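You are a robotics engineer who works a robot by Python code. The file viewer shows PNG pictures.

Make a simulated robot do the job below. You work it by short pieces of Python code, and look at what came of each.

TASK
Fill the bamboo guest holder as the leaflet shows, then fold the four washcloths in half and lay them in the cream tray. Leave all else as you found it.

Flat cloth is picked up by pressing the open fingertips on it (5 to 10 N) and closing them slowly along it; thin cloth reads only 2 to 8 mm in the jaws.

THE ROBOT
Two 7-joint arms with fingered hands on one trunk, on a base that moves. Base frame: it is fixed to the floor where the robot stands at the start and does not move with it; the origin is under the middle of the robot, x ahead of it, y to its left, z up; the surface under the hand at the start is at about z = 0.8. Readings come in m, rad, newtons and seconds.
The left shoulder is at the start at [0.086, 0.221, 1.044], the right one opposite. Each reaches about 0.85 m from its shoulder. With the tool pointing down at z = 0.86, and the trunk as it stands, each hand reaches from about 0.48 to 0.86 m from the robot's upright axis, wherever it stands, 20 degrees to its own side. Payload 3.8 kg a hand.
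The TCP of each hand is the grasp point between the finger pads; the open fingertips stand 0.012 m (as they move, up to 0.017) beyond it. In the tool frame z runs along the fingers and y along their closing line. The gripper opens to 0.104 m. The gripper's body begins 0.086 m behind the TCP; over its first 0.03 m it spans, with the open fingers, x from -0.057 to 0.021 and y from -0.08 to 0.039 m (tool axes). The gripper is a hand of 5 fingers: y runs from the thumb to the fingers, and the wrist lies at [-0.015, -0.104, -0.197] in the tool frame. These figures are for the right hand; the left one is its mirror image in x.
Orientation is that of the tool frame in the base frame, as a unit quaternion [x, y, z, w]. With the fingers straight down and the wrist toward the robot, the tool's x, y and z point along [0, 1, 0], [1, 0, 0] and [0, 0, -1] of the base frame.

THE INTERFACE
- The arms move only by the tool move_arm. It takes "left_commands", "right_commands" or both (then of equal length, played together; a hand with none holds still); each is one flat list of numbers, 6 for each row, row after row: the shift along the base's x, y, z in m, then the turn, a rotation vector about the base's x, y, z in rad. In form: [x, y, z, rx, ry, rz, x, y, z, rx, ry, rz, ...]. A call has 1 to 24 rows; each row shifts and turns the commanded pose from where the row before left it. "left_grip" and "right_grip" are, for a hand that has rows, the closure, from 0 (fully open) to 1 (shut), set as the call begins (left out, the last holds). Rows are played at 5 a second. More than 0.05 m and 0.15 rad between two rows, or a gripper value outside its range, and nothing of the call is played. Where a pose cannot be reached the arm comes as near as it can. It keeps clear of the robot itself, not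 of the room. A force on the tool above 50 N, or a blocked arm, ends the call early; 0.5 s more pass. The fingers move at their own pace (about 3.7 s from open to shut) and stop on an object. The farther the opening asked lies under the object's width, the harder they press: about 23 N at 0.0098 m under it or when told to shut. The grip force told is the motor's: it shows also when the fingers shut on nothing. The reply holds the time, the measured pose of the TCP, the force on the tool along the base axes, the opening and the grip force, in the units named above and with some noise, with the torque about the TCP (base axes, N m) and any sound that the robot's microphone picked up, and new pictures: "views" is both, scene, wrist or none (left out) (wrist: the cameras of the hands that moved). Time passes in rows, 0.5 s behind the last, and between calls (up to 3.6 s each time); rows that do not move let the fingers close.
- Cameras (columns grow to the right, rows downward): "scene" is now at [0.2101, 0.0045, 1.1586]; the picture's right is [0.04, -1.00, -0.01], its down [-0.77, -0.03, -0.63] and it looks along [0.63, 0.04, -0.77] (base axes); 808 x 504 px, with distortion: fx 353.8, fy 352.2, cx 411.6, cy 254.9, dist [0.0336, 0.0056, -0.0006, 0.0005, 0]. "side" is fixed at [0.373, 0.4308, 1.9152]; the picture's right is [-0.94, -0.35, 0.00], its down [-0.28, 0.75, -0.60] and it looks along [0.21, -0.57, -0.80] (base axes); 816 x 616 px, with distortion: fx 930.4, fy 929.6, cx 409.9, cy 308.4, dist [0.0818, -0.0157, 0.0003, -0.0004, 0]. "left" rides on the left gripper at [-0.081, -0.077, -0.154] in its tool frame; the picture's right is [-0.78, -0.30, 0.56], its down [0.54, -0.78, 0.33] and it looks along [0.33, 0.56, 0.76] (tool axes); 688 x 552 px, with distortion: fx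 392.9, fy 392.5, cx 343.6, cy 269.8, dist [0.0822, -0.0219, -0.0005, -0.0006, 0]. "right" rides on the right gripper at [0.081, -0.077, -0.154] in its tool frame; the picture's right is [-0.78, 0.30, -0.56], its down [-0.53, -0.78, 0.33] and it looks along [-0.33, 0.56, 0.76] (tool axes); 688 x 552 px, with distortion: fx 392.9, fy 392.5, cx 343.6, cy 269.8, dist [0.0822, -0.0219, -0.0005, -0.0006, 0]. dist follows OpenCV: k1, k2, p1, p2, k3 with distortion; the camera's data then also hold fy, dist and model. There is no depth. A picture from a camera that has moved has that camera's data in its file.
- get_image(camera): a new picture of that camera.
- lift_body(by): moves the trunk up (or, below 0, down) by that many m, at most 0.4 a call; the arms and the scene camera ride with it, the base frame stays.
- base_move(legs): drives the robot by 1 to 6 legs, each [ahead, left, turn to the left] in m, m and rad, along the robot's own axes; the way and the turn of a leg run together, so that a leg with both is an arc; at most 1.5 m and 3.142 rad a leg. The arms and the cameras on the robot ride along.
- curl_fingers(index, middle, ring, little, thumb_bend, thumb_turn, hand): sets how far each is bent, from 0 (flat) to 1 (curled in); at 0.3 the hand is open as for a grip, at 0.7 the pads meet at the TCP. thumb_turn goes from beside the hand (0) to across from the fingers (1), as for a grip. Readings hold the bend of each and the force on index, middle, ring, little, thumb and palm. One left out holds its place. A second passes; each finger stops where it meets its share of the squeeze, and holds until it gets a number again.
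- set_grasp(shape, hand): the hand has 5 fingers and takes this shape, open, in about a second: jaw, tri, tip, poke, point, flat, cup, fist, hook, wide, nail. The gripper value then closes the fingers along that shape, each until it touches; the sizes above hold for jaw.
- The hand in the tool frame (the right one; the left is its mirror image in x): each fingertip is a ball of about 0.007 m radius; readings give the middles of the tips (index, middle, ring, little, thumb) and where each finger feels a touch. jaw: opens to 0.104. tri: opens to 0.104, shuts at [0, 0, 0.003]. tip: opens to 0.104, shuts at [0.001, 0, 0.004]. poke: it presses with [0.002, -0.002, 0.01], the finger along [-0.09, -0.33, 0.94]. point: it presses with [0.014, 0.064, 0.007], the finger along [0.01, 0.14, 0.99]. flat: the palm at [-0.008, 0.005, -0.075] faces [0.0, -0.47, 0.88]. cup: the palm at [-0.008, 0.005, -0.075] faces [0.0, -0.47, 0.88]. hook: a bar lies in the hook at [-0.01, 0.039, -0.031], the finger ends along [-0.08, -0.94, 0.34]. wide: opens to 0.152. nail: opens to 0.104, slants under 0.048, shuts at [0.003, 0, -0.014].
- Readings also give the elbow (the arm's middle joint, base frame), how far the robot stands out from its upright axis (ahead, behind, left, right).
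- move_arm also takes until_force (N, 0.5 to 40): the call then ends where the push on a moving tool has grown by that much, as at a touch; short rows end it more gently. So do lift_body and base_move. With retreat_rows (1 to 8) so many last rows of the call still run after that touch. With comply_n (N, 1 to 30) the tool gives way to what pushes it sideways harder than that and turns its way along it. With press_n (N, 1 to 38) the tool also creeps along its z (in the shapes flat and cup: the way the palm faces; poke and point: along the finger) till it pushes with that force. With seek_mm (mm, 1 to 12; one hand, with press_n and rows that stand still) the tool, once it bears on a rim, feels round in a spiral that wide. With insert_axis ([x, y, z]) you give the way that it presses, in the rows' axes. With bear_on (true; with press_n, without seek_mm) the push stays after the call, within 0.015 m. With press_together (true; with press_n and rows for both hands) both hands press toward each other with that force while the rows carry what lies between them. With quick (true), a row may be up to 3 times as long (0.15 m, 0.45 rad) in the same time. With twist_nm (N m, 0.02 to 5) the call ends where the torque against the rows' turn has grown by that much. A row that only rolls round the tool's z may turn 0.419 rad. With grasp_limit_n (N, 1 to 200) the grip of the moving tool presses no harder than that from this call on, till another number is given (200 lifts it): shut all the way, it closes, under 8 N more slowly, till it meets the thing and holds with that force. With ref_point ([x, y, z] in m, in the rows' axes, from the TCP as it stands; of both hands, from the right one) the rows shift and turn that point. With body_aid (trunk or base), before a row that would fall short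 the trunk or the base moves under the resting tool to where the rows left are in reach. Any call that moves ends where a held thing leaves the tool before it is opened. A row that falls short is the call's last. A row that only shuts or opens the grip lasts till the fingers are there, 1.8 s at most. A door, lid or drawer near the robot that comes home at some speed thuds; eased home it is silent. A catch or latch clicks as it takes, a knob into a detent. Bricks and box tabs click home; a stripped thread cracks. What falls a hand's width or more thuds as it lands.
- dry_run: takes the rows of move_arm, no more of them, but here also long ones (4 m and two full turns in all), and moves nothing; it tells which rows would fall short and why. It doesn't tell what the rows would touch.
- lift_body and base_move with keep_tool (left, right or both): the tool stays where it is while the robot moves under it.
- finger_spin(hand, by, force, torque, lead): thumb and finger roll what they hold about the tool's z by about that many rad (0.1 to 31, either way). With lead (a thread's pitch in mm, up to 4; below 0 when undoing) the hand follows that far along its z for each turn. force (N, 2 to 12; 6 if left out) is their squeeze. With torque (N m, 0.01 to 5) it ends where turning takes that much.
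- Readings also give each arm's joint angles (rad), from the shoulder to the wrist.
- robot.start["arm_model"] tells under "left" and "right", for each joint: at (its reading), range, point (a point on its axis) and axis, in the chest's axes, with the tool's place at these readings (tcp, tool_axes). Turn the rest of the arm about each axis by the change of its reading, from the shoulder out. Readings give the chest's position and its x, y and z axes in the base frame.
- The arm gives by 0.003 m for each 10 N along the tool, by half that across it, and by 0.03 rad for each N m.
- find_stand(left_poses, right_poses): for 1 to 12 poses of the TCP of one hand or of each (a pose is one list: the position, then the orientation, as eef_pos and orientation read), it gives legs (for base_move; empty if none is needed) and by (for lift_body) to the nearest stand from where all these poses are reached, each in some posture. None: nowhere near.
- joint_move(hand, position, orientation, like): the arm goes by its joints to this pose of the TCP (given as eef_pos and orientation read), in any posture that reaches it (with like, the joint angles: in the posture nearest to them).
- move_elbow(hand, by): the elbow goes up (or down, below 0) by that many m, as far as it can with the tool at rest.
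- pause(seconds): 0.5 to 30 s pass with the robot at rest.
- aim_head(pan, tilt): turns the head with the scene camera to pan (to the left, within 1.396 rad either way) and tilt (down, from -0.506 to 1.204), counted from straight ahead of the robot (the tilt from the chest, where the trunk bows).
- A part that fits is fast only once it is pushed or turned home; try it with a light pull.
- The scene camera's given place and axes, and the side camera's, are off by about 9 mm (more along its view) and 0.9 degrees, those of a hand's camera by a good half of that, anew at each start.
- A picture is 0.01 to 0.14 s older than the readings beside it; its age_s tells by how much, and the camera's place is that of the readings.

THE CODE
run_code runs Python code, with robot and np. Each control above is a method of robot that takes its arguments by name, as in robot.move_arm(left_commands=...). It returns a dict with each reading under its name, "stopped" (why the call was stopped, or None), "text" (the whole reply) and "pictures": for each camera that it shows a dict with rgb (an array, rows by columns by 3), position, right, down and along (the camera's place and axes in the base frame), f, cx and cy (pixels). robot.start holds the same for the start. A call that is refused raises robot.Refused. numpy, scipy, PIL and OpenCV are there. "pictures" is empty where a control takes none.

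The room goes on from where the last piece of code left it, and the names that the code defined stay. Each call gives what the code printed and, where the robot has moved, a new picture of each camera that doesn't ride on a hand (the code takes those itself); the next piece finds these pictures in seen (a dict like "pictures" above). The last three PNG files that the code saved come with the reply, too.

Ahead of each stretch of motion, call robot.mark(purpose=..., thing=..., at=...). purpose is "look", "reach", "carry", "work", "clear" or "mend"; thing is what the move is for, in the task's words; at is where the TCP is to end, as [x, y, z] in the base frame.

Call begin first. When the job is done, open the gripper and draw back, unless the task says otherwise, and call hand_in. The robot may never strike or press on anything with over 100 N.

Request:
begin()

```text
The code runs in /workdir/runs/start0.
time: 0.0
left_eef_pos: [0.5225, 0.1594, 0.9817]
left_orientation: [0.707, 0.708, 0.002, 0.001]
left_contact_force: [0.0, 0.0, 0.0]
left_wrist_torque: [0.0, 0.0, 0.0]
left_opening: 0.1036
left_finger_force: 0.1
left_shape: jaw
left_bend: [0.3, 0.3, 0.3, 0.3, 0.3, 0.97]
left_finger forces: [0.0, 0.0, 0.1, 0.0, 0.0, 0.0]
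left_fingertips: [[-0.0054, 0.0576, 0.0037], [0.0109, 0.0593, 0.005], [0.028, 0.0599, -0.0008], [0.0428, 0.0569, -0.0189], [-0.0003, -0.0585, 0.002]]
left_joint angles: [1.712, 0.916, -1.0, 2.101, 1.141, -1.717, 1.019]
left_elbow: [0.2838, 0.4381, 1.0341]
right_eef_pos: [0.4323, -0.2444, 0.9575]
right_orientation: [0.705, 0.709, 0.003, 0.002]
right_contact_force: [0.0, 0.0, 0.0]
right_wrist_torque: [0.0, 0.0, 0.0]
right_opening: 0.1036
right_finger_force: 0.0
right_shape: jaw
right_bend: [0.3, 0.3, 0.3, 0.3, 0.3, 0.97]
right_finger forces: [0.1, 0.0, 0.0, 0.0, 0.0, 0.1]
right_fingertips: [[0.006, 0.0582, 0.0027], [-0.0111, 0.0584, 0.004], [-0.0282, 0.0593, 0.0005], [-0.0428, 0.0568, -0.0198], [-0.0001, -0.0591, 0.002]]
right_joint angles: [0.244, 1.735, 0.431, 2.452, 1.457, -1.307, 0.981]
right_elbow: [0.114, -0.507, 1.1029]
trunk travel left (down, up): [-0.134, 0.322]
robot x, y, heading: [0.0031, -0.0002, -0.001]
stands out: [0.6, 0.32, 0.51, 0.58]
chest position: [0.0478, -0.0, 1.0541]
chest axes: [[0.9636, 0.0, -0.2674], [0.0, 1.0, 0.0], [0.2674, 0.0, 0.9636]]
head pan, tilt: [0.045, 0.613]
at 0 s; pictures: scene, side
```

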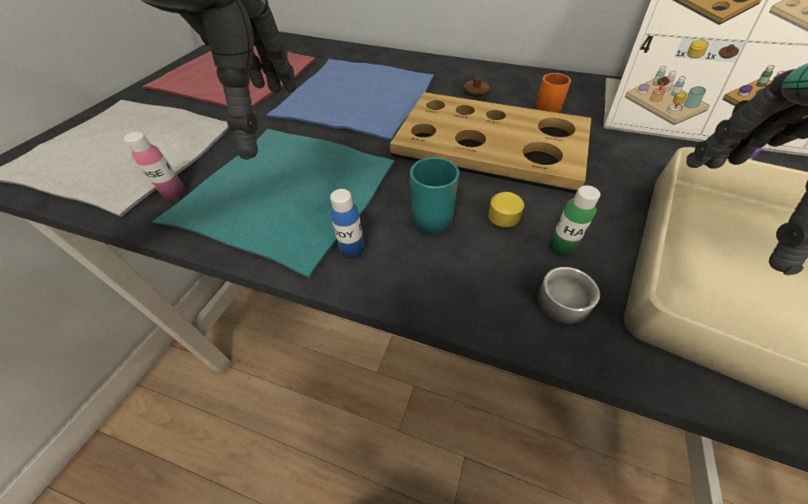

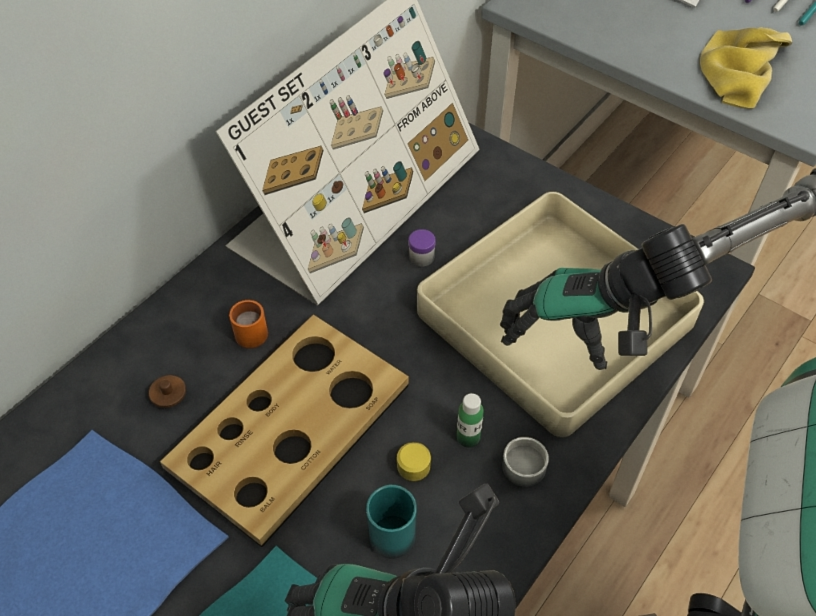

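```python
print(robot.start.keys())
print([k for k in dir(robot) if not k.startswith('_')])
for k,v in robot.start['pictures'].items():
    print(k, {a:(b if a!='rgb' else b.shape) for a,b in v.items()})
print(robot.start['arm_model'])
from PIL import Image
import cv2, os
def save(name, a): Image.fromarray(np.asarray(a)).save(name)
def crop(p, box, s=4, name='c.png'):
    a = p['rgb'] if isinstance(p,dict) else p
    im = Image.fromarray(a).crop(box)
    im = im.resize((im.width*s, im.height*s), Image.LANCZOS)
    im.save(name)
S0 = robot.start['pictures']
crop(S0['side'], (210,0,490,310), 4, 'leaf.png')
crop(S0['side'], (130,210,570,570), 3, 'hold.png')
```

```text
dict_keys(['stopped', 'text', 'time', 'left_eef_pos', 'left_orientation', 'left_contact_force', 'left_wrist_torque', 'left_opening', 'left_finger_force', 'left_shape', 'left_bend', 'left_finger forces', 'left_fingertips', 'left_joint angles', 'left_elbow', 'right_eef_pos', 'right_orientation', 'right_contact_force', 'right_wrist_torque', 'right_opening', 'right_finger_force', 'right_shape', 'right_bend', 'right_finger forces', 'right_fingertips', 'right_joint angles', 'right_elbow', 'trunk travel left (down, up)', 'robot x, y, heading', 'stands out', 'chest position', 'chest axes', 'head pan, tilt', 'pictures', 'arm_model'])
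['Refused', 'start']
scene {'position': array([0.2101, 0.0045, 1.1586]), 'right': array([ 0.0435, -0.999 , -0.0121]), 'down': array([-0.7722, -0.026 , -0.6348]), 'along': array([ 0.6339,  0.037 , -0.7726]), 'f': 353.8, 'cx': 411.6, 'cy': 254.9, 'fy': 352.2, 'dist': array([ 0.0336,  0.0056, -0.0006,  0.0005,  0.    ]), 'model': 'radial', 'age_s': 0.044, 'rgb': (504, 808, 3)}
right {'position': array([ 0.3535, -0.1634,  1.1118]), 'right': array([ 0.2943, -0.7761,  0.5577]), 'down': array([-0.7727, -0.5365, -0.339 ]), 'along': array([ 0.5624, -0.3312, -0.7576]), 'f': 392.9, 'cx': 343.6, 'cy': 269.8, 'fy': 392.5, 'dist': array([ 0.0822, -0.0219, -0.0005, -0.0006,  0.    ]), 'model': 'radial', 'age_s': 0.042, 'rgb': (552, 688, 3)}
left {'position': array([0.4452, 0.0779, 1.1346]), 'right': array([-0.2944, -0.7749, -0.5594]), 'down': array([-0.7755,  0.5358, -0.334 ]), 'along': array([ 0.5585,  0.3355, -0.7586]), 'f': 392.9, 'cx': 343.6, 'cy': 269.8, 'fy': 392.5, 'dist': array([ 0.0822, -0.0219, -0.0005, -0.0006,  0.    ]), 'model': 'radial', 'age_s': 0.035, 'rgb': (552, 688, 3)}
side {'position': array([0.373 , 0.4308, 1.9152]), 'right': array([-0.9365, -0.3508,  0.    ]), 'down': array([-0.2796,  0.7465, -0.6038]), 'along': array([ 0.2118, -0.5654, -0.7971]), 'f': 930.4, 'cx': 409.9, 'cy': 308.4, 'fy': 929.6, 'dist': array([ 0.0818, -0.0157,  0.0003, -0.0004,  0.    ]), 'model': 'radial', 'age_s': 0.066, 'rgb': (616, 816, 3)}
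{'left': {'at': [1.71164, 0.917, -0.99938, 2.1012, 1.14127, -1.71671, 1.01875], 'range': [[-1.15192, 2.96706], [-0.40143, 2.56563], [-2.56563, 2.56563], [0.03491, 2.51327], [-2.86234, 2.86234], [-2.00713, 2.00713], [-3.00197, 3.00197]], 'point': [[0.0396, 0.1521, 0.0002], [0.0396, 0.2211, 0.0002], [0.0924, 0.2907, 0.0077], [0.2328, 0.4378, 0.0438], [0.2779, 0.3619, 0.1078], [0.3225, 0.1739, 0.2193], [0.3662, 0.174, 0.1859]], 'axis': [[0.0, -1.0, 0.0], [-0.1407, 0.0, 0.99], [-0.6022, -0.7937, -0.0856], [0.5434, -0.329, -0.7724], [-0.1999, 0.8429, -0.4996], [-0.515, -0.5241, -0.6783], [-0.7956, -0.0022, 0.6058]], 'slides': [False, False, False, False, False, False, False], 'tcp': [0.4765, 0.1594, 0.0576], 'tool_axes': [[-0.0015, 1.0, 0.0016], [0.9626, 0.001, 0.2709], [0.2709, 0.002, -0.9626]]}, 'right': {'at': [0.24435, 1.73468, 0.4311, 2.45219, 1.45665, -1.3076, 0.98053], 'range': [[-1.15192, 2.96706], [-0.40143, 2.56563], [-2.56563, 2.56563], [0.03491, 2.51327], [-2.86234, 2.86234], [-2.00713, 2.00713], [-3.00197, 3.00197]], 'point': [[0.0396, -0.1521, 0.0002], [0.0396, -0.2211, 0.0002], [0.0362, -0.3075, 0.0141], [0.0512, -0.5072, 0.0648], [0.1237, -0.4397, 0.1105], [0.2414, -0.2603, 0.1712], [0.2852, -0.26, 0.1381]], 'axis': [[0.0, -1.0, 0.0], [-0.9702, 0.0, -0.2423], [-0.0395, -0.9866, 0.1583], [-0.6226, 0.1482, 0.7684], [0.5276, 0.8047, 0.2723], [0.5033, -0.5543, 0.6629], [0.798, 0.004, -0.6026]], 'slides': [False, False, False, False, False, False, False], 'tcp': [0.3959, -0.2445, 0.0102], 'tool_axes': [[-0.0048, 1.0, 0.0002], [0.9615, 0.0046, 0.2747], [0.2747, 0.0015, -0.9615]]}}
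at 0 s; pictures: leaf.png, hold.png
```

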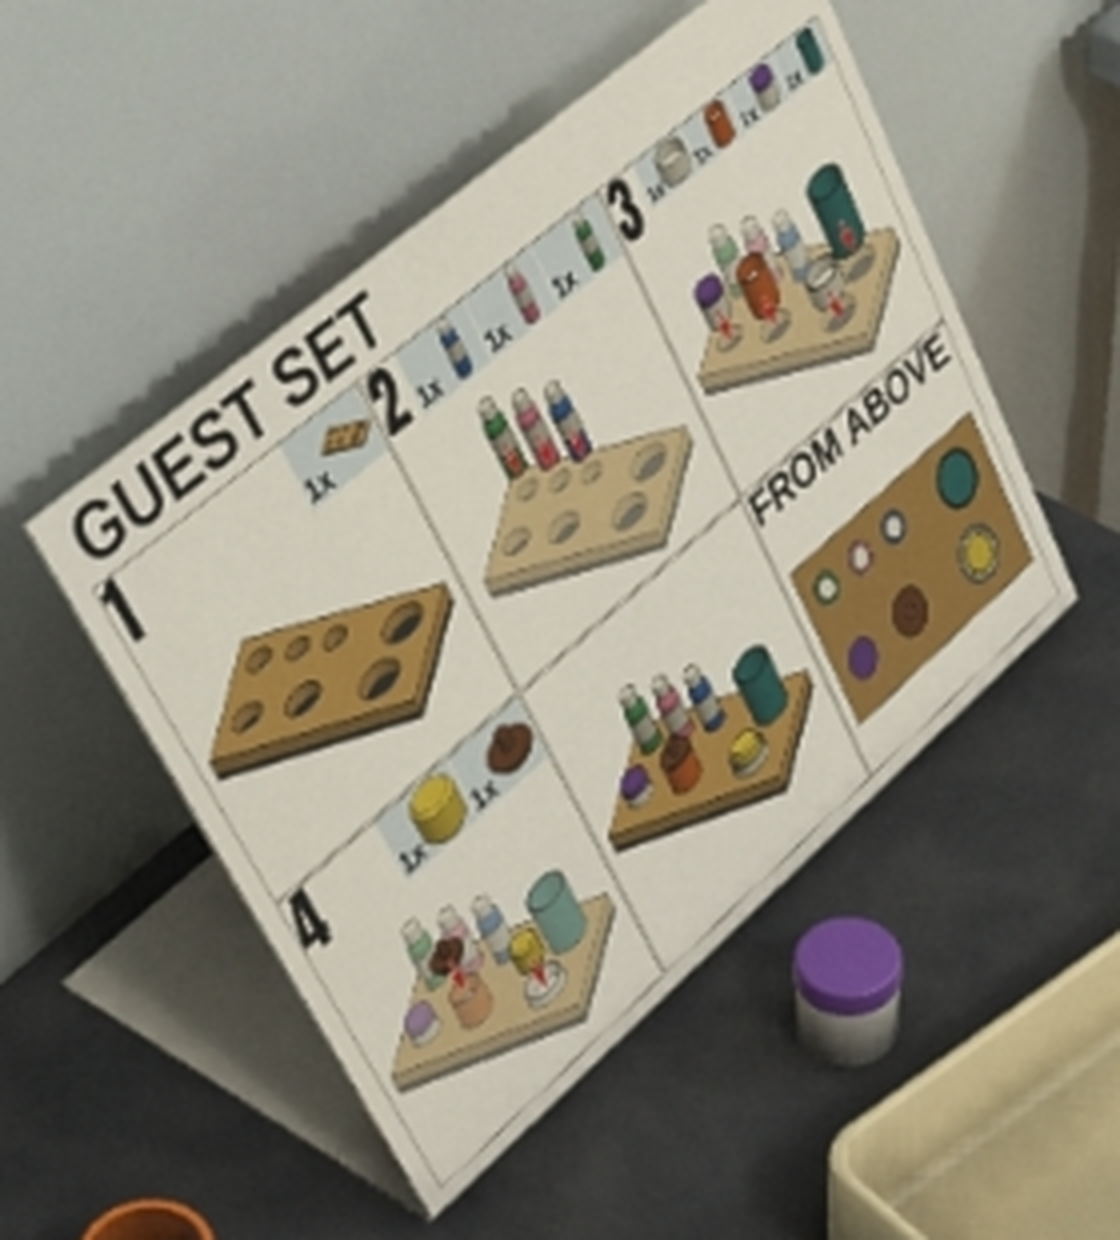

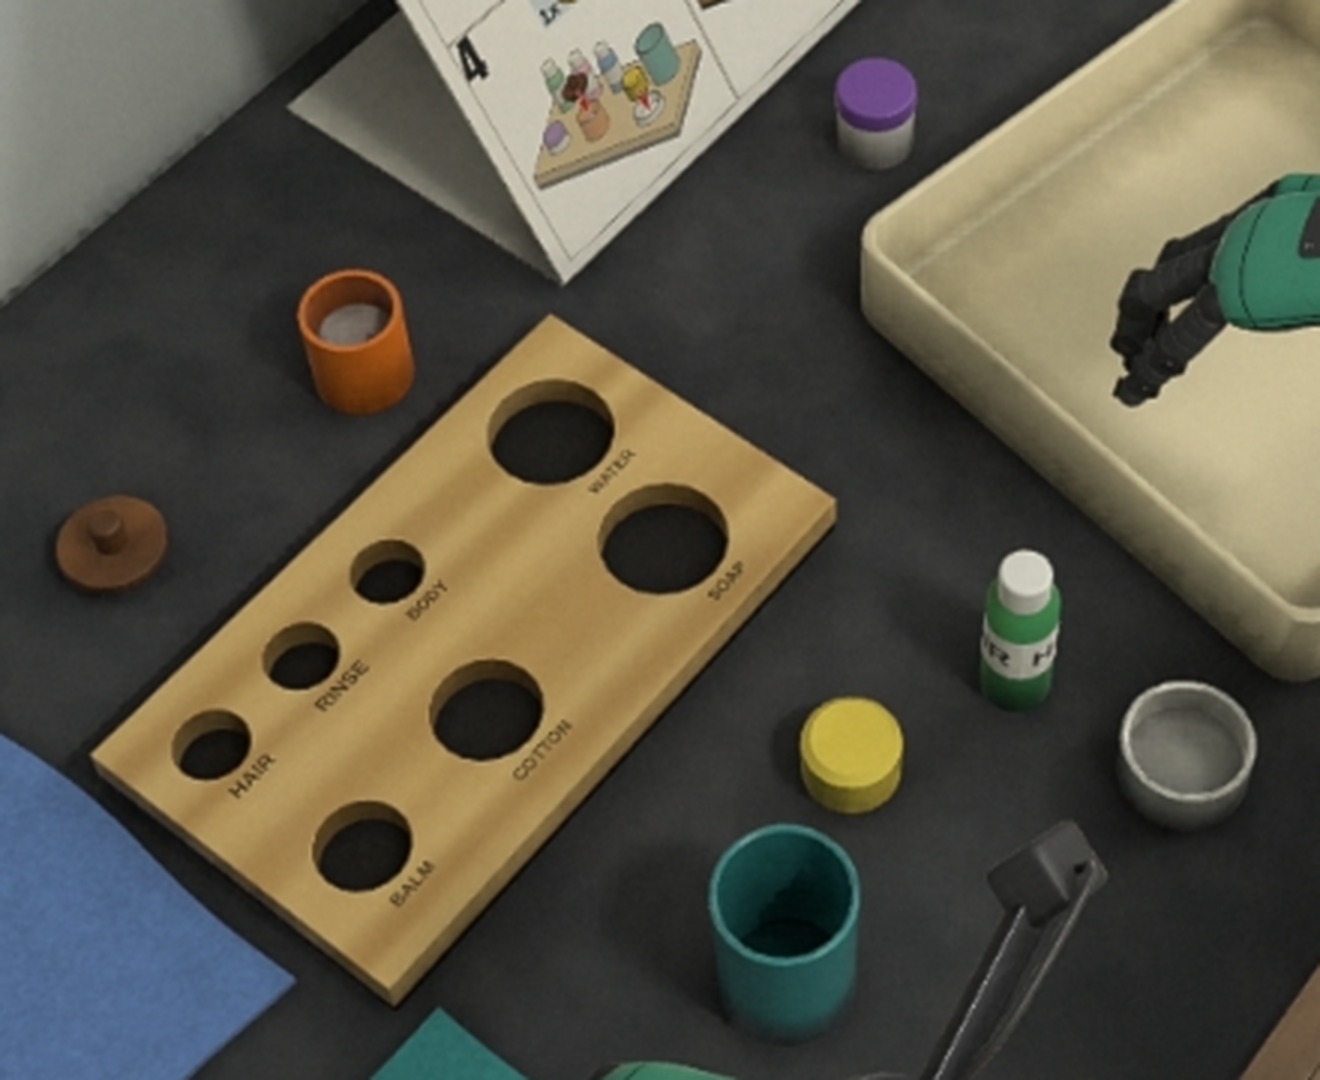

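```python
crop(S0['scene'], (0,0,808,400), 2, 'sc.png')
crop(S0['left'], (0,0,688,552), 2, 'l.png')
crop(S0['right'], (0,0,688,552), 2, 'r.png')
```

```text
at 0 s; pictures: sc.png, l.png, r.png
```

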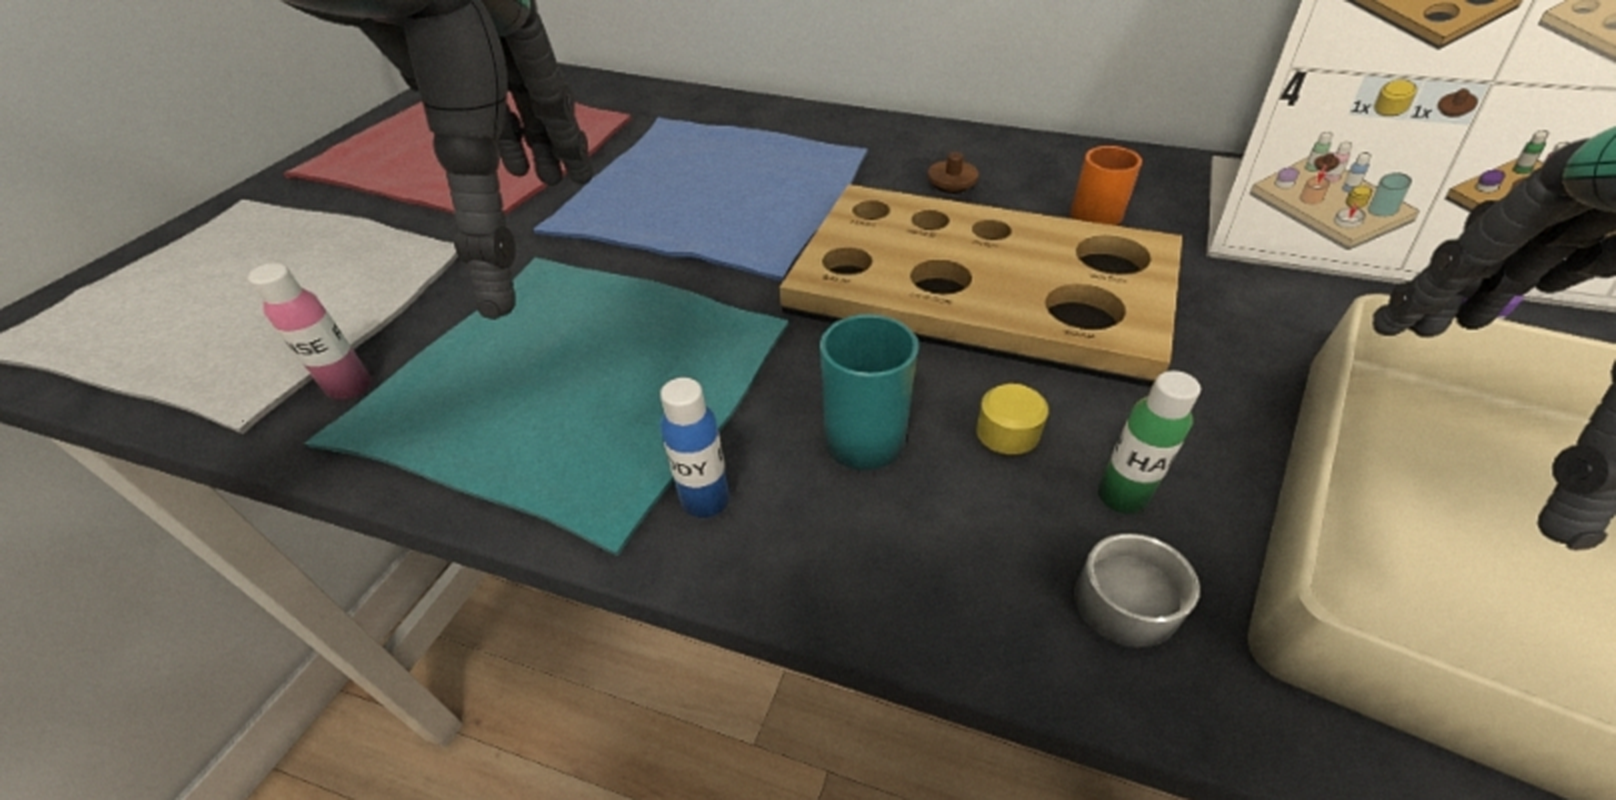

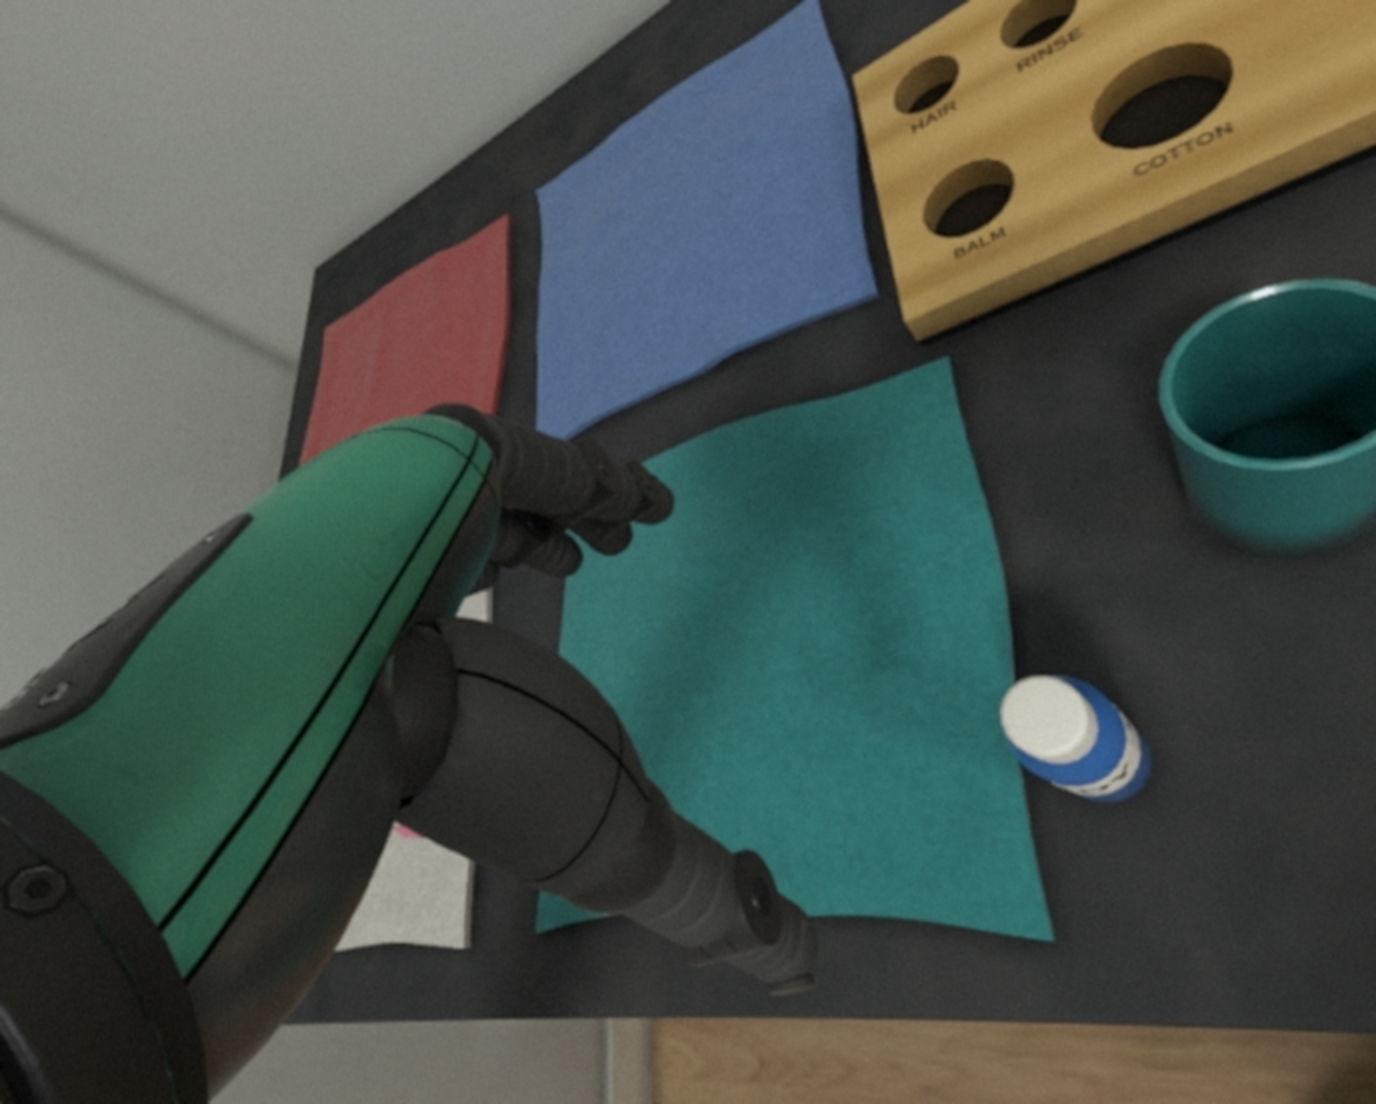

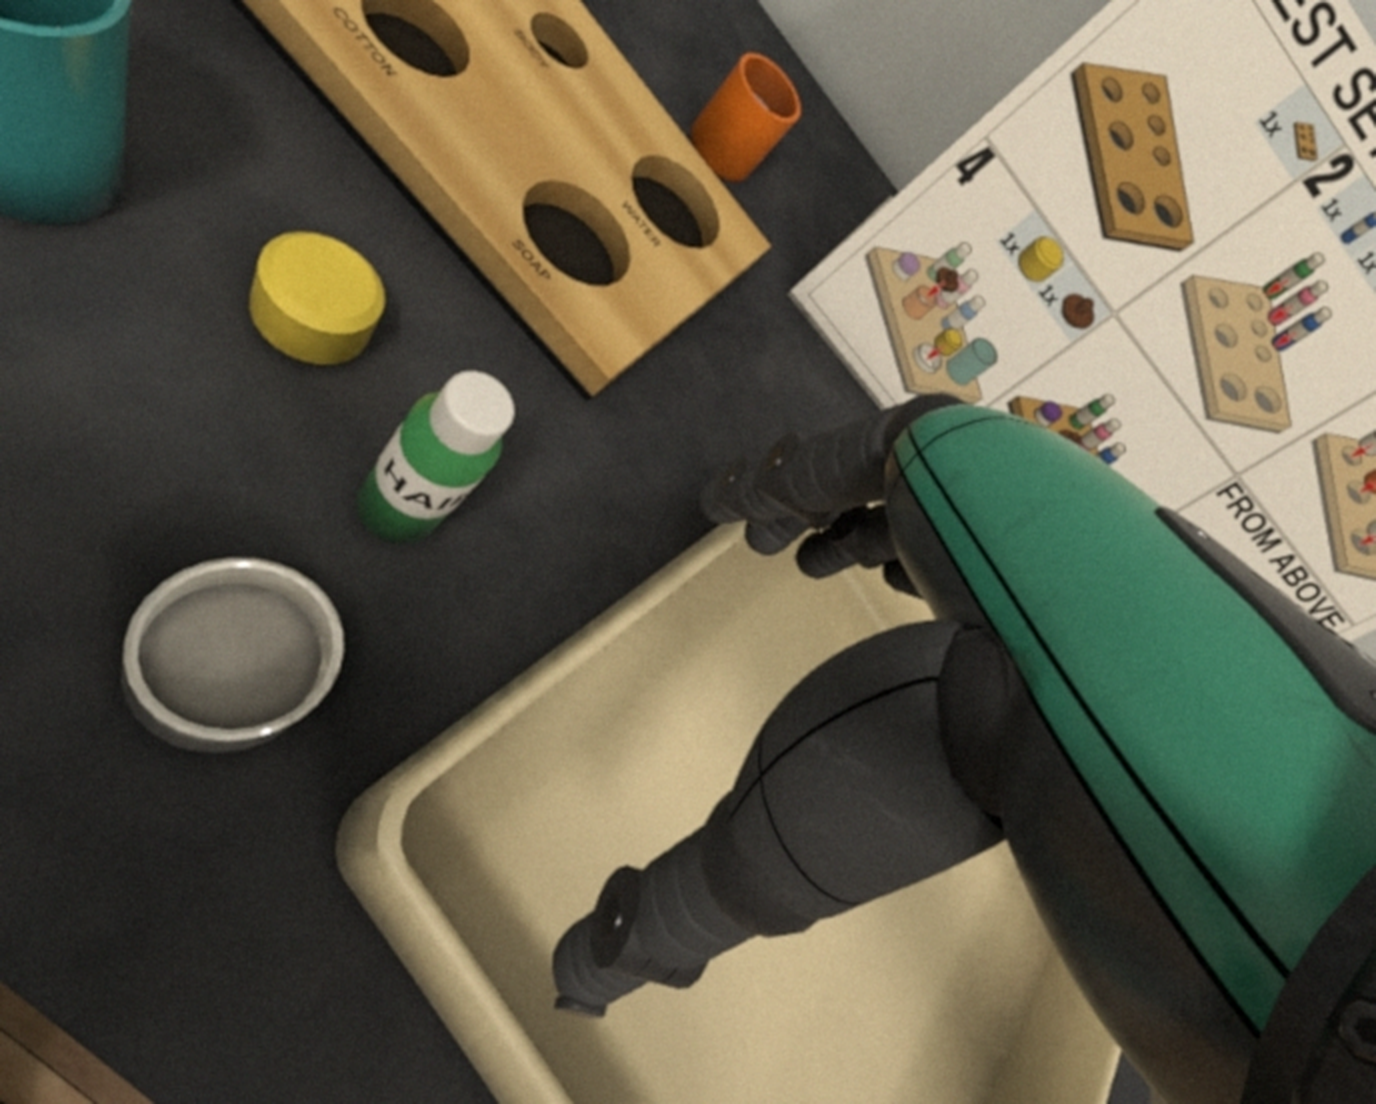

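```python
from scipy.spatial.transform import Rotation as Rot
from scipy.optimize import least_squares
np.set_printoptions(precision=4, suppress=True, linewidth=160)
def camR(p):
    R=np.array([p['right'],p['down'],p['along']]).T
    U,_,Vt=np.linalg.svd(R); return U@Vt
def Kof(p): return np.array([[p['f'],0,p['cx']],[0,p.get('fy',p['f']),p['cy']],[0,0,1.]])
def proj(p,X):
    X=np.atleast_2d(np.array(X,float)); c=(X-p['position'])@camR(p)
    x=c[:,0]/c[:,2]; y=c[:,1]/c[:,2]; k1,k2,p1,p2,k3=p['dist']; r2=x*x+y*y
    d=1+k1*r2+k2*r2**2+k3*r2**3
    xd=x*d+2*p1*x*y+p2*(r2+2*x*x); yd=y*d+p1*(r2+2*y*y)+2*p2*x*y
    return np.c_[xd*p['f']+p['cx'], yd*p['fy']+p['cy']]
def ray(p,uv):
    uv=np.atleast_2d(np.array(uv,float))
    n=cv2.undistortPointsIter(uv.reshape(-1,1,2),Kof(p),np.array(p['dist'],float),None,None,(3,50,1e-9)).reshape(-1,2)
    d=np.c_[n,np.ones(len(n))]@camR(p).T
    return d/np.linalg.norm(d,axis=1)[:,None]
def onz(p,uv,z):
    d=ray(p,uv); t=(z-p['position'][2])/d[:,2]
    r=p['position']+d*t[:,None]
    return r[0] if np.ndim(uv)==1 else r
def tri(obs):
    A=np.zeros((3,3)); b=np.zeros(3)
    for p,uv in obs:
        d=ray(p,uv)[0]; M=np.eye(3)-np.outer(d,d); A+=M; b+=M@p['position']
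    X=np.linalg.solve(A,b)
    return X,[float(np.linalg.norm(proj(p,X)[0]-uv)) for p,uv in obs]
def adj(p,dx):
    q=dict(p); R=Rot.from_rotvec(dx[3:]).as_matrix()@camR(p)
    q['position']=p['position']+dx[:3]; q['right'],q['down'],q['along']=R.T
    return q
def e(uv,s=2,o=(0,0)): return (np.array(uv,float)+0.5)/s-0.5+np.array(o)
sd=lambda *uv:e(uv,3,(130,210)); h=lambda *uv:e(uv)
OB={
'A':{'scene':h(850,185),'side':sd(92,756),'left':h(853,76)},
'B':{'scene':h(1182,236),'side':sd(552,314),'right':h(771,245)},
'C':{'scene':h(1170,362),'side':sd(836,499)},
'D':{'scene':h(782,286),'side':sd(393,990),'left':h(906,322)},
'HAIR':{'scene':h(871,210),'side':sd(210,744),'left':h(926,84)},
'RINSE':{'scene':h(930,219),'side':sd(301,656)},
'BODY':{'scene':h(991,230),'side':sd(387,571),'right':h(559,40)},
'WATER':{'scene':h(1113,255),'side':sd(551,432),'right':h(675,202)},
'BALM':{'scene':h(847,261),'side':sd(362,846),'left':h(968,198)},
'COTTON':{'scene':h(941,277),'side':sd(486,710),'left':h(1162,96)},
'SOAP':{'scene':h(1085,306),'side':sd(663,538),'right':h(577,232)},
'gtop':{'scene':h(1177,385),'side':sd(1026,573),'right':h(477,404)},
'btop':{'scene':h(682,391),'left':h(1046,716)},
'soaptop':{'scene':h(1014,404),'side':sd(852,741),'right':h(320,283)},
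'dishtop':{'scene':h(1142,577),'side':sd(1188,738),'right':h(234,650)},
'cuptop':{'scene':h(869,346),'side':sd(784,895)},
'ortop':{'scene':h(1113,158),'side':sd(351,310),'right':h(770,87)},
'knob':{'scene':h(955,157),'side':sd(105,521)},
'teal_fr':{'scene':h(788,321),'side':sd(440,1008),'left':h(948,357)},
'teal_nr':{'scene':h(618,549),'left':h(1053,940)},
'teal_nl':{'scene':h(308,441),'left':h(537,933)},
'blue_nr':{'scene':h(780,274),'side':sd(296,980),'left':h(877,293)},
'blue_fl':{'scene':h(659,118),'left':h(537,190)},
'red_fr':{'scene':h(631,114),'left':h(508,215)},
'white_nr':{'scene':h(243,425),'left':h(468,947)},
'leaf_l':{'scene':h(1209,254),'side':sd(563,284),'right':h(790,292)},
}
for k,o in OB.items():
    X,r=tri([(S0[c],uv) for c,uv in o.items()]); print(k,X,np.round(r,1))
cams=['scene','side','left','right']; keys=list(OB)
X0=np.array([tri([(S0[c],uv) for c,uv in OB[k].items()])[0] for k in keys])
sig={'scene':(0.006,0.010),'side':(0.006,0.010),'left':(0.004,0.007),'right':(0.004,0.007)}
def res(v):
    cs={c:adj(S0[c],v[6*i:6*i+6]) for i,c in enumerate(cams)}
    X=v[24:].reshape(-1,3); r=[]
    for i,c in enumerate(cams):
        r+=list(v[6*i:6*i+3]/sig[c][0])+list(v[6*i+3:6*i+6]/sig[c][1])
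    for k,x in zip(keys,X):
        for c,uv in OB[k].items(): r+=list((proj(cs[c],x)[0]-uv)/0.6)
    zz=X[:11,2]; r+=list((zz-zz.mean())/0.0005)
    return np.array(r)
sol=least_squares(res,np.r_[np.zeros(24),X0.ravel()],loss='soft_l1')
DX={c:sol.x[6*i:6*i+6] for i,c in enumerate(cams)}
C0={c:adj(S0[c],DX[c]) for c in cams}
P=dict(zip(keys,sol.x[24:].reshape(-1,3)))
print(DX)
for k in keys: print(k,P[k],[round(float(np.linalg.norm(proj(C0[c],P[k])[0]-uv)),1) for c,uv in OB[k].items()])
```

```text
A [0.8717 0.0135 0.8333] [1.5 4.3 8.4]
B [ 0.7851 -0.2703  0.8347] [1.2 3.7 3.6]
C [ 0.6208 -0.2209  0.8348] [2.9 2.6]
D [0.7024 0.0642 0.8364] [1.2 4.1 7.8]
HAIR [ 0.8269 -0.0079  0.8332] [1.3 5.  8.6]
RINSE [ 0.8107 -0.0614  0.8378] [1.7 2.2]
BODY [ 0.7935 -0.112   0.8351] [1.  4.4 5. ]
WATER [ 0.7569 -0.2078  0.8336] [1.  4.  4.7]
BALM [0.7438 0.0122 0.8337] [1.  4.9 8.3]
COTTON [ 0.7236 -0.0644  0.8319] [ 1.3  4.8 10.8]
SOAP [ 0.6847 -0.1724  0.8338] [1.3 4.1 5.3]
gtop [ 0.5146 -0.1732  0.8999] [3.2 4.4 8.9]
btop [0.5003 0.0989 0.9036] [1.7 3.4]
soaptop [ 0.5663 -0.1047  0.8376] [2.6 4.5 8.6]
dishtop [ 0.4304 -0.1559  0.8399] [ 3.9  5.  10.7]
cuptop [ 0.5608 -0.0068  0.8917] [2.4 2.5]
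ortop [ 0.8626 -0.2201  0.8637] [1.  4.1 4.2]
knob [ 0.9246 -0.0915  0.8399] [2.  2.6]
teal_fr [0.6867 0.0582 0.8159] [0.3 4.7 6.9]
teal_nr [0.4571 0.1447 0.8154] [1.1 1.9]
teal_nl [0.5347 0.365  0.821 ] [1.3 1.6]
blue_nr [0.7462 0.0685 0.8187] [1.3 4.8 7.2]
blue_fl [0.9937 0.2172 0.8435] [1.2 1.9]
red_fr [0.976  0.2401 0.8543] [1.1 1.6]
white_nr [0.5439 0.409  0.8244] [2.6 3. ]
leaf_l [ 0.7966 -0.3045  0.8112] [1.  3.6 3.6]
{'scene': array([-0.0041,  0.001 , -0.0029, -0.0018,  0.0031,  0.0032]), 'side': array([-0.0009,  0.001 ,  0.0001,  0.0073,  0.0028, -0.0002]), 'left': array([-0.0014, -0.0026,  0.0041,  0.0032,  0.0012,  0.0014]), 'right': array([ 0.0057,  0.0014, -0.0019,  0.003 ,  0.0044, -0.0058])}
A [0.8706 0.017  0.8292] [1.0, 0.3, 0.6]
B [ 0.7833 -0.2671  0.8294] [0.1, 0.6, 0.7]
C [ 0.6169 -0.2163  0.8291] [0.1, 0.0]
D [0.7033 0.0674 0.8292] [1.1, 0.5, 0.3]
HAIR [ 0.8257 -0.0051  0.8291] [0.2, 0.2, 0.1]
RINSE [ 0.8093 -0.0573  0.8292] [0.3, 0.1]
BODY [ 0.7932 -0.1095  0.8291] [0.3, 0.1, 0.2]
WATER [ 0.7547 -0.2045  0.8291] [0.2, 0.1, 0.2]
BALM [0.743  0.0147 0.829 ] [0.4, 0.3, 0.1]
COTTON [ 0.721  -0.0617  0.8289] [0.3, 0.6, 0.2]
SOAP [ 0.6834 -0.1693  0.8291] [0.3, 0.2, 0.1]
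gtop [ 0.5139 -0.1705  0.8952] [0.3, 0.2, 0.2]
btop [0.5011 0.1002 0.8948] [0.2, 0.1]
soaptop [ 0.5667 -0.1022  0.8303] [0.9, 0.0, 0.3]
dishtop [ 0.4306 -0.1537  0.831 ] [0.3, 0.7, 0.2]
cuptop [ 0.5588 -0.003   0.8837] [0.1, 0.1]
ortop [ 0.8604 -0.2173  0.8584] [0.5, 0.2, 0.2]
knob [ 0.9229 -0.0873  0.832 ] [0.6, 0.4]
teal_fr [0.688  0.0608 0.8078] [0.3, 0.2, 0.3]
teal_nr [0.4553 0.1472 0.8062] [0.5, 0.2]
teal_nl [0.5377 0.3784 0.8075] [0.3, 0.2]
blue_nr [0.7477 0.0712 0.8108] [0.8, 0.3, 1.1]
blue_fl [1.0713 0.2399 0.8044] [0.1, 0.0]
red_fr [1.0591 0.2681 0.813 ] [0.1, 0.1]
white_nr [0.5478 0.425  0.8103] [0.6, 0.6]
leaf_l [ 0.793  -0.3002  0.8075] [0.3, 0.1, 0.2]
at 0 s; pictures: none, as the robot has not moved
```

```python
def ortho(p,z,x0=0.25,x1=1.2,y0=-0.7,y1=0.8,res=0.001,grid=0.1):
    xs=np.arange(x1,x0,-res); ys=np.arange(y1,y0,-res)
    Xg,Yg=np.meshgrid(xs,ys,indexing='ij')
    W=np.c_[Xg.ravel(),Yg.ravel(),np.full(Xg.size,z)]
    c=(W-p['position'])@camR(p)
    uv=proj(p,W); bad=(c[:,2]<0.02)|(np.hypot(c[:,0],c[:,1])/np.maximum(c[:,2],1e-6)>1.6); uv[bad]=-10
    im=cv2.remap(p['rgb'],uv[:,0].reshape(Xg.shape).astype('f4'),uv[:,1].reshape(Xg.shape).astype('f4'),cv2.INTER_CUBIC)
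    if grid:
        ov=im.copy()
        for x in np.arange(np.ceil(x0/grid)*grid,x1,grid):
            r=int(round((x1-x)/res)); cv2.line(ov,(0,r),(im.shape[1],r),(255,255,255),1); cv2.putText(im,'%.2f'%x,(2,r-2),0,0.45,(255,255,0),1)
        for y in np.arange(np.ceil(y0/grid)*grid,y1,grid):
            r=int(round((y1-y)/res)); cv2.line(ov,(r,0),(r,im.shape[0]),(255,255,255),1); cv2.putText(im,'%.2f'%y,(r+2,12),0,0.45,(255,255,0),1)
        im=cv2.addWeighted(im,0.75,ov,0.25,0)
    return im
save('o1.png',ortho(C0['scene'],0.807))
save('o2.png',ortho(C0['side'],0.807))
def circ(p,c,r,n=72):
    t=np.linspace(0,2*np.pi,n); return proj(p,np.c_[c[0]+r*np.cos(t),c[1]+r*np.sin(t),np.full(n,c[2])])
def width(p,X,uv1,uv2):
    d=(np.array(X)-p['position'])@p['along']
    a=ray(p,uv1)[0]; b=ray(p,uv2)[0]
    return np.linalg.norm(np.array(X)-p['position'])*np.linalg.norm(a-b)
S=C0['side']
for k,(a,b) in dict(HAIR=((171,744),(250,744)),RINSE=((262,656),(340,656)),BODY=((350,571),(425,571)),WATER=((487,432),(615,432)),BALM=((312,846),(412,846)),COTTON=((429,710),(544,710)),SOAP=((597,538),(729,538)),gtop=((999,573),(1054,573)),soaptop=((801,745),(904,745)),dishtop=((1119,738),(1257,738)),cuptop=((709,895),(860,895)),ortop=((298,312),(404,308)),knob=((90,523),(121,521))).items():
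    print(k, round(width(S,P[k],sd(*a),sd(*b)),4))
print('gbody',width(S,P['gtop']-[0,0,.03],sd(982,620),sd(1061,620)))
print('lid',width(S,P['knob']-[0,0,.015],sd(55,545),sd(168,540)))
print('balm base', onz(S,sd(876,138),0.805), 'top',[onz(S,sd(876,88),z) for z in (0.84,0.845,0.85,0.855)], width(S,onz(S,sd(876,88),0.845),sd(836,90),sd(917,90)))
print('pink top', onz(C0['scene'],h(268,274),0.895), 'base', onz(C0['scene'],h(346,381),0.805))
print('blue base', onz(C0['scene'],h(704,497),0.805),'green base',onz(C0['scene'],h(1126,492),0.805))
for z in (0.85,0.86,0.87): print('tray',z,onz(S,[(413,290),(554,188),(708,299),(565,423)],z))
```

```text
HAIR 0.033
RINSE 0.0336
BODY 0.0332
WATER 0.0594
BALM 0.0413
COTTON 0.0496
SOAP 0.0599
gtop 0.0233
soaptop 0.0445
dishtop 0.059
cuptop 0.0598
ortop 0.0488
knob 0.0135
gbody 0.034054083111680414
lid 0.0495373411493629
balm base [ 0.6808 -0.4452  0.805 ] top [array([ 0.6824, -0.4486,  0.84  ]), array([ 0.681 , -0.4445,  0.845 ]), array([ 0.6796, -0.4404,  0.85  ]), array([ 0.6781, -0.4363,  0.855 ])] 0.04099114239775554
pink top [0.601  0.3837 0.895 ] base [0.6029 0.3845 0.805 ]
blue base [0.5001 0.1009 0.805 ] green base [ 0.5145 -0.1718  0.805 ]
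tray 0.85 [[ 0.6578 -0.3443  0.85  ]
 [ 0.5207 -0.6129  0.85  ]
 [ 0.2576 -0.4765  0.85  ]
 [ 0.3956 -0.2079  0.85  ]]
tray 0.86 [[ 0.6551 -0.3371  0.86  ]
 [ 0.5193 -0.6031  0.86  ]
 [ 0.2587 -0.468   0.86  ]
 [ 0.3953 -0.2019  0.86  ]]
tray 0.87 [[ 0.6524 -0.3298  0.87  ]
 [ 0.5179 -0.5933  0.87  ]
 [ 0.2598 -0.4595  0.87  ]
 [ 0.3951 -0.1958  0.87  ]]
at 0 s; pictures: o1.png, o2.png
```

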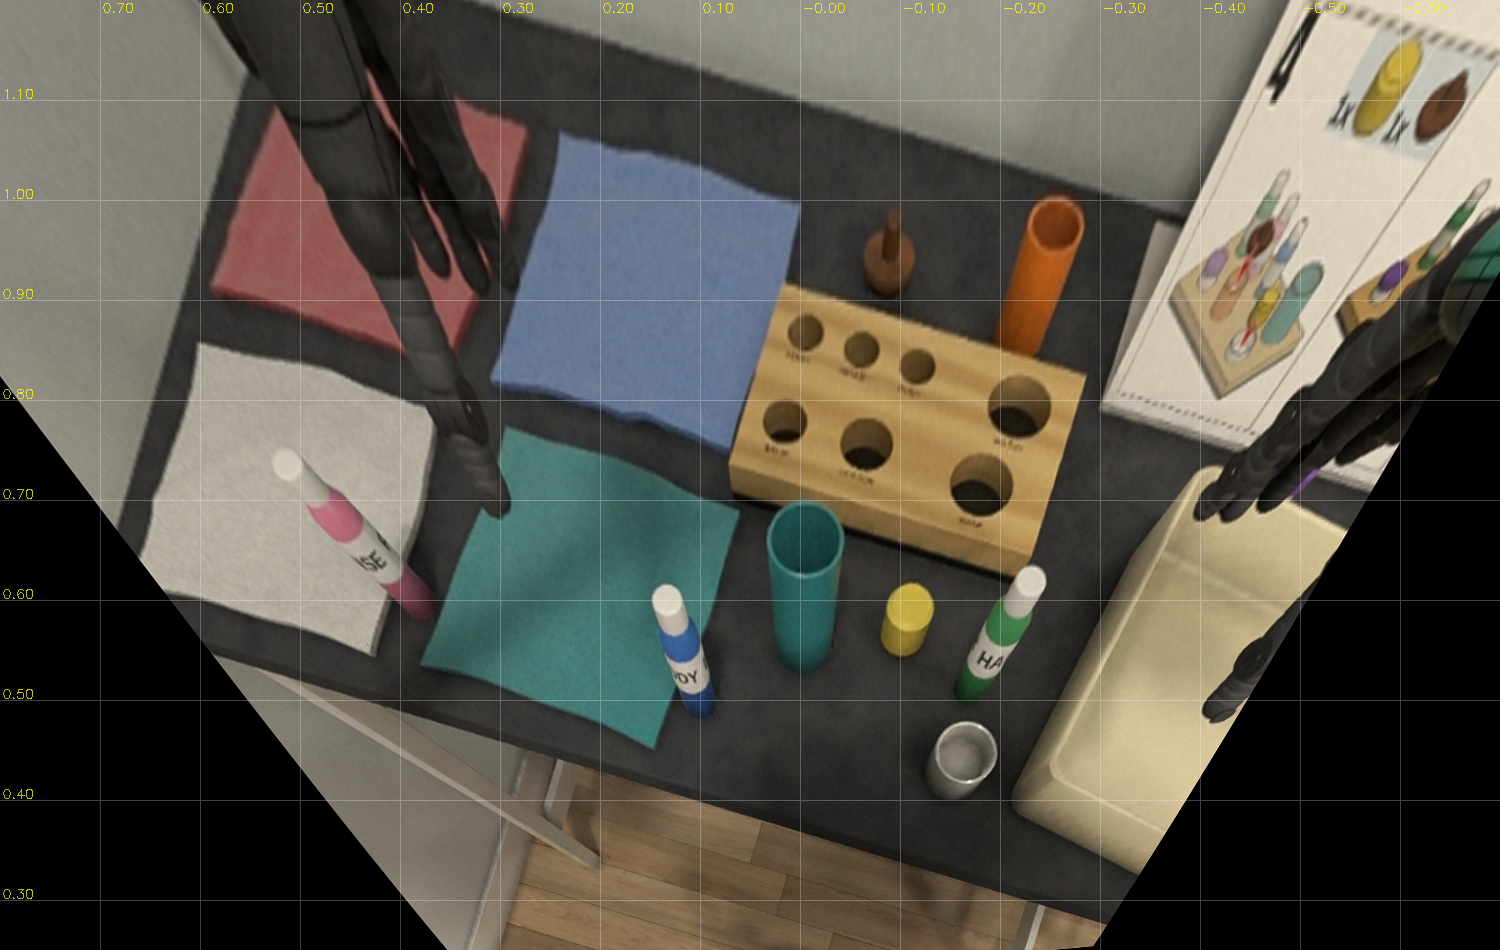

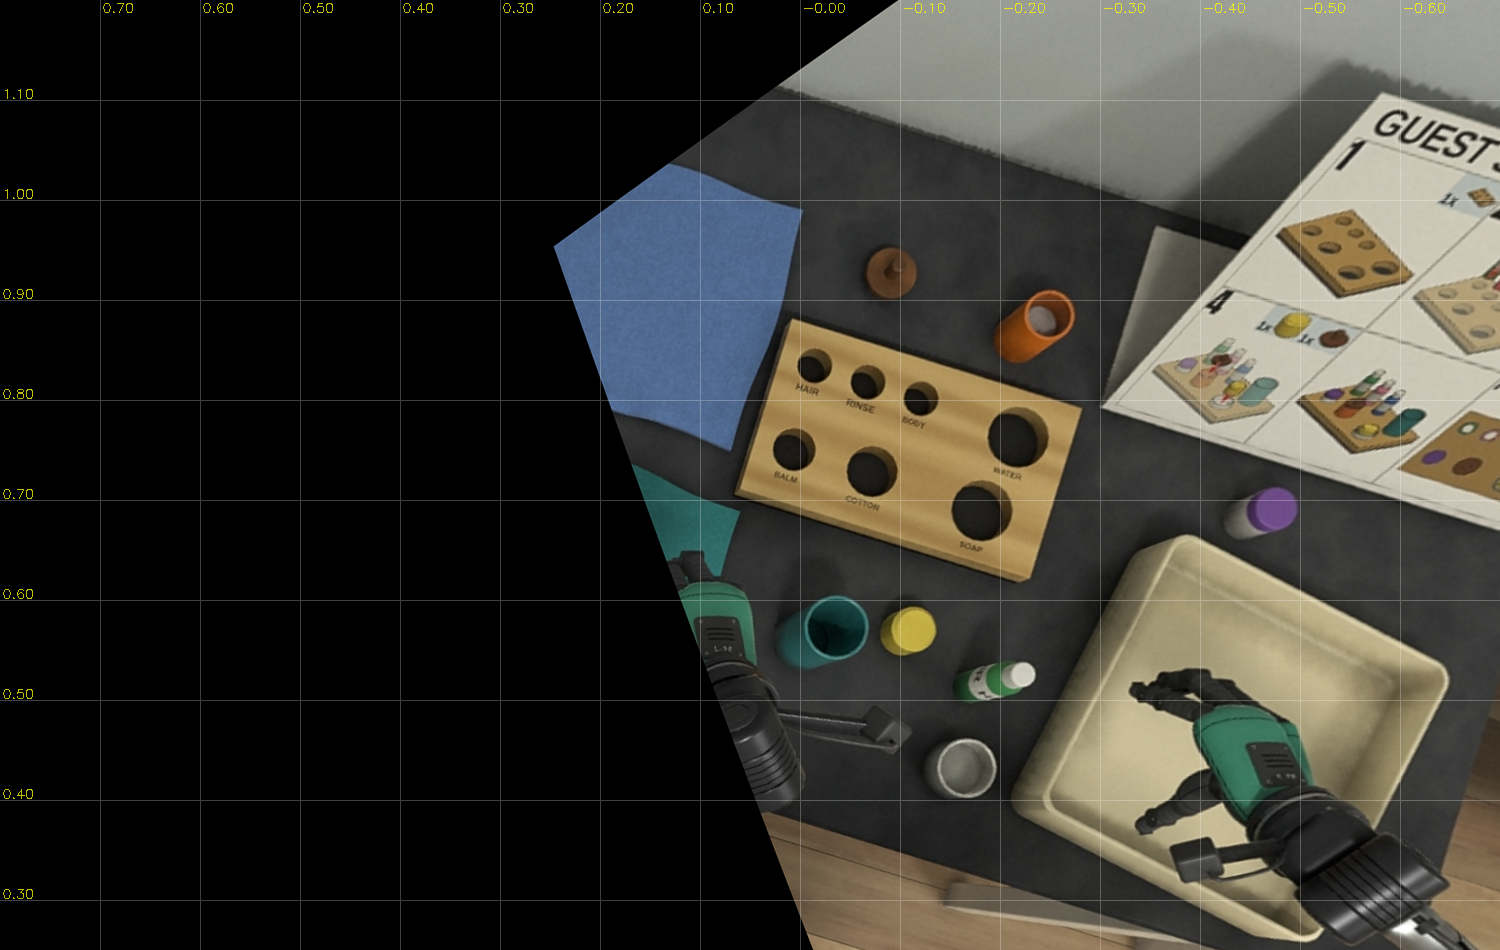

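```python
import time
AM=robot.start['arm_model']
def Rz(a): return Rot.from_rotvec([0,0,a]).as_matrix()
RD=np.array([[0,1,0],[1,0,0],[0,0,-1.]]).T
def ori(yaw,pitch=0,roll=0):
    # yaw: direction of thumb->fingers; pitch>0: fingers lean forward (wrist back and lower)
    return Rz(np.radians(yaw))@Rot.from_rotvec([0,-np.radians(pitch),0]).as_matrix()@Rot.from_rotvec([np.radians(roll),0,0]).as_matrix()@RD
def quat(R): return Rot.from_matrix(R).as_quat()
def rod(a,t):
    K=np.array([[0,-a[2],a[1]],[a[2],0,-a[0]],[-a[1],a[0],0]]); return np.eye(3)+np.sin(t)*K+(1-np.cos(t))*K@K
def fk(hand,q,chest):
    m=AM[hand]; R=np.array(chest[1]); t=np.array(chest[0],float); pts=[]; axs=[]
    for i in range(7):
        a=np.array(m['axis'][i]); a/=np.linalg.norm(a); p=np.array(m['point'][i])
        pts.append(R@p+t); axs.append(R@a)
        Ri=rod(a,q[i]-m['at'][i]); t=t+R@(p-Ri@p); R=R@Ri
    return R@np.array(m['tcp'])+t, R@np.array(m['tool_axes']).T, np.array(pts), np.array(axs)
def chest_of(r): return (np.array(r['chest position']),np.array(r['chest axes']).T)
for hd in ('left','right'):
    p,R,pts,_=fk(hd,robot.start[hd+'_joint angles'],chest_of(robot.start)); print(hd,p,quat(R),'\n',pts)
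print(proj(C0['side'],[[0.21,0,1.16],[0.1,0,1.2],[0.1,-0.1,1.05],[0.15,0,0.8],[0.3,-0.2,0.1],[0.3,-0.3,0.1]]))
print('floor line',onz(C0['scene'],[(95,440),(220,322),(30,500)],0.0))
print('wheel',[onz(C0['side'],(715,598),z) for z in (0.05,0.1,0.2)])
def pose(p,R): return list(map(float,p))+list(map(float,quat(R)))
L=[pose([0.501,0.10,0.88],ori(-30)),pose([0.602,0.384,0.88],ori(-10)),pose([0.809,-0.057,0.88],ori(-25)),pose([0.793,-0.11,0.91],ori(-25))]
Rr=[pose([0.514,-0.171,0.88],ori(20)),pose([0.826,-0.005,0.91],ori(5)),pose([0.43,-0.154,0.82],ori(30)),pose([0.86,-0.217,0.85],ori(0)),pose([0.681,-0.445,0.84],ori(-16)),pose([0.923,-0.087,0.825],ori(0))]
for kw in (dict(left_poses=L),dict(right_poses=Rr),dict(left_poses=L,right_poses=Rr),dict(right_poses=Rr[:2])):
    r=robot.find_stand(**kw); print(r['text'])
crop(S0['side'],(560,300,816,616),3,'c.png')
```

```text
left [0.5224 0.1591 0.9821] [0.7069 0.7073 0.0021 0.0004] 
 [[0.086  0.1521 1.0437]
 [0.086  0.2211 1.0437]
 [0.139  0.2906 1.0368]
 [0.2841 0.4376 1.0341]
 [0.3446 0.3616 1.0837]
 [0.4172 0.1736 1.1791]
 [0.4504 0.1737 1.1353]]
right [ 0.432  -0.2444  0.958 ] [0.7056 0.7086 0.0033 0.0018] 
 [[ 0.086  -0.1521  1.0437]
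 [ 0.086  -0.2211  1.0437]
 [ 0.0865 -0.3075  1.058 ]
 [ 0.1145 -0.5072  1.1029]
 [ 0.1966 -0.4397  1.1275]
 [ 0.3263 -0.2603  1.1544]
 [ 0.3596 -0.26    1.1108]]
[[761.6051 508.4869]
 [921.1199 534.3523]
 [858.0835 505.4975]
 [722.585  660.2587]
 [561.488  639.001 ]
 [574.383  590.1767]]
floor line [[0.4173 0.9465 0.    ]
 [0.8047 0.7437 0.    ]
 [0.2792 1.0199 0.    ]]
wheel [array([ 0.0327, -0.406 ,  0.05  ]), array([ 0.0418, -0.3836,  0.1   ]), array([ 0.0599, -0.3386,  0.2   ])]
legs: [[0.15, -0.225, 0.0]]
by: 0.0
legs: [[0.225, 0.225, 0.0], [0.0, 0.0, 0.262]]
by: 0.0
legs: None
by: None
legs: [[0.15, 0.15, 0.0]]
by: -0.1
at 0 s; pictures: scene, side, c.png
```

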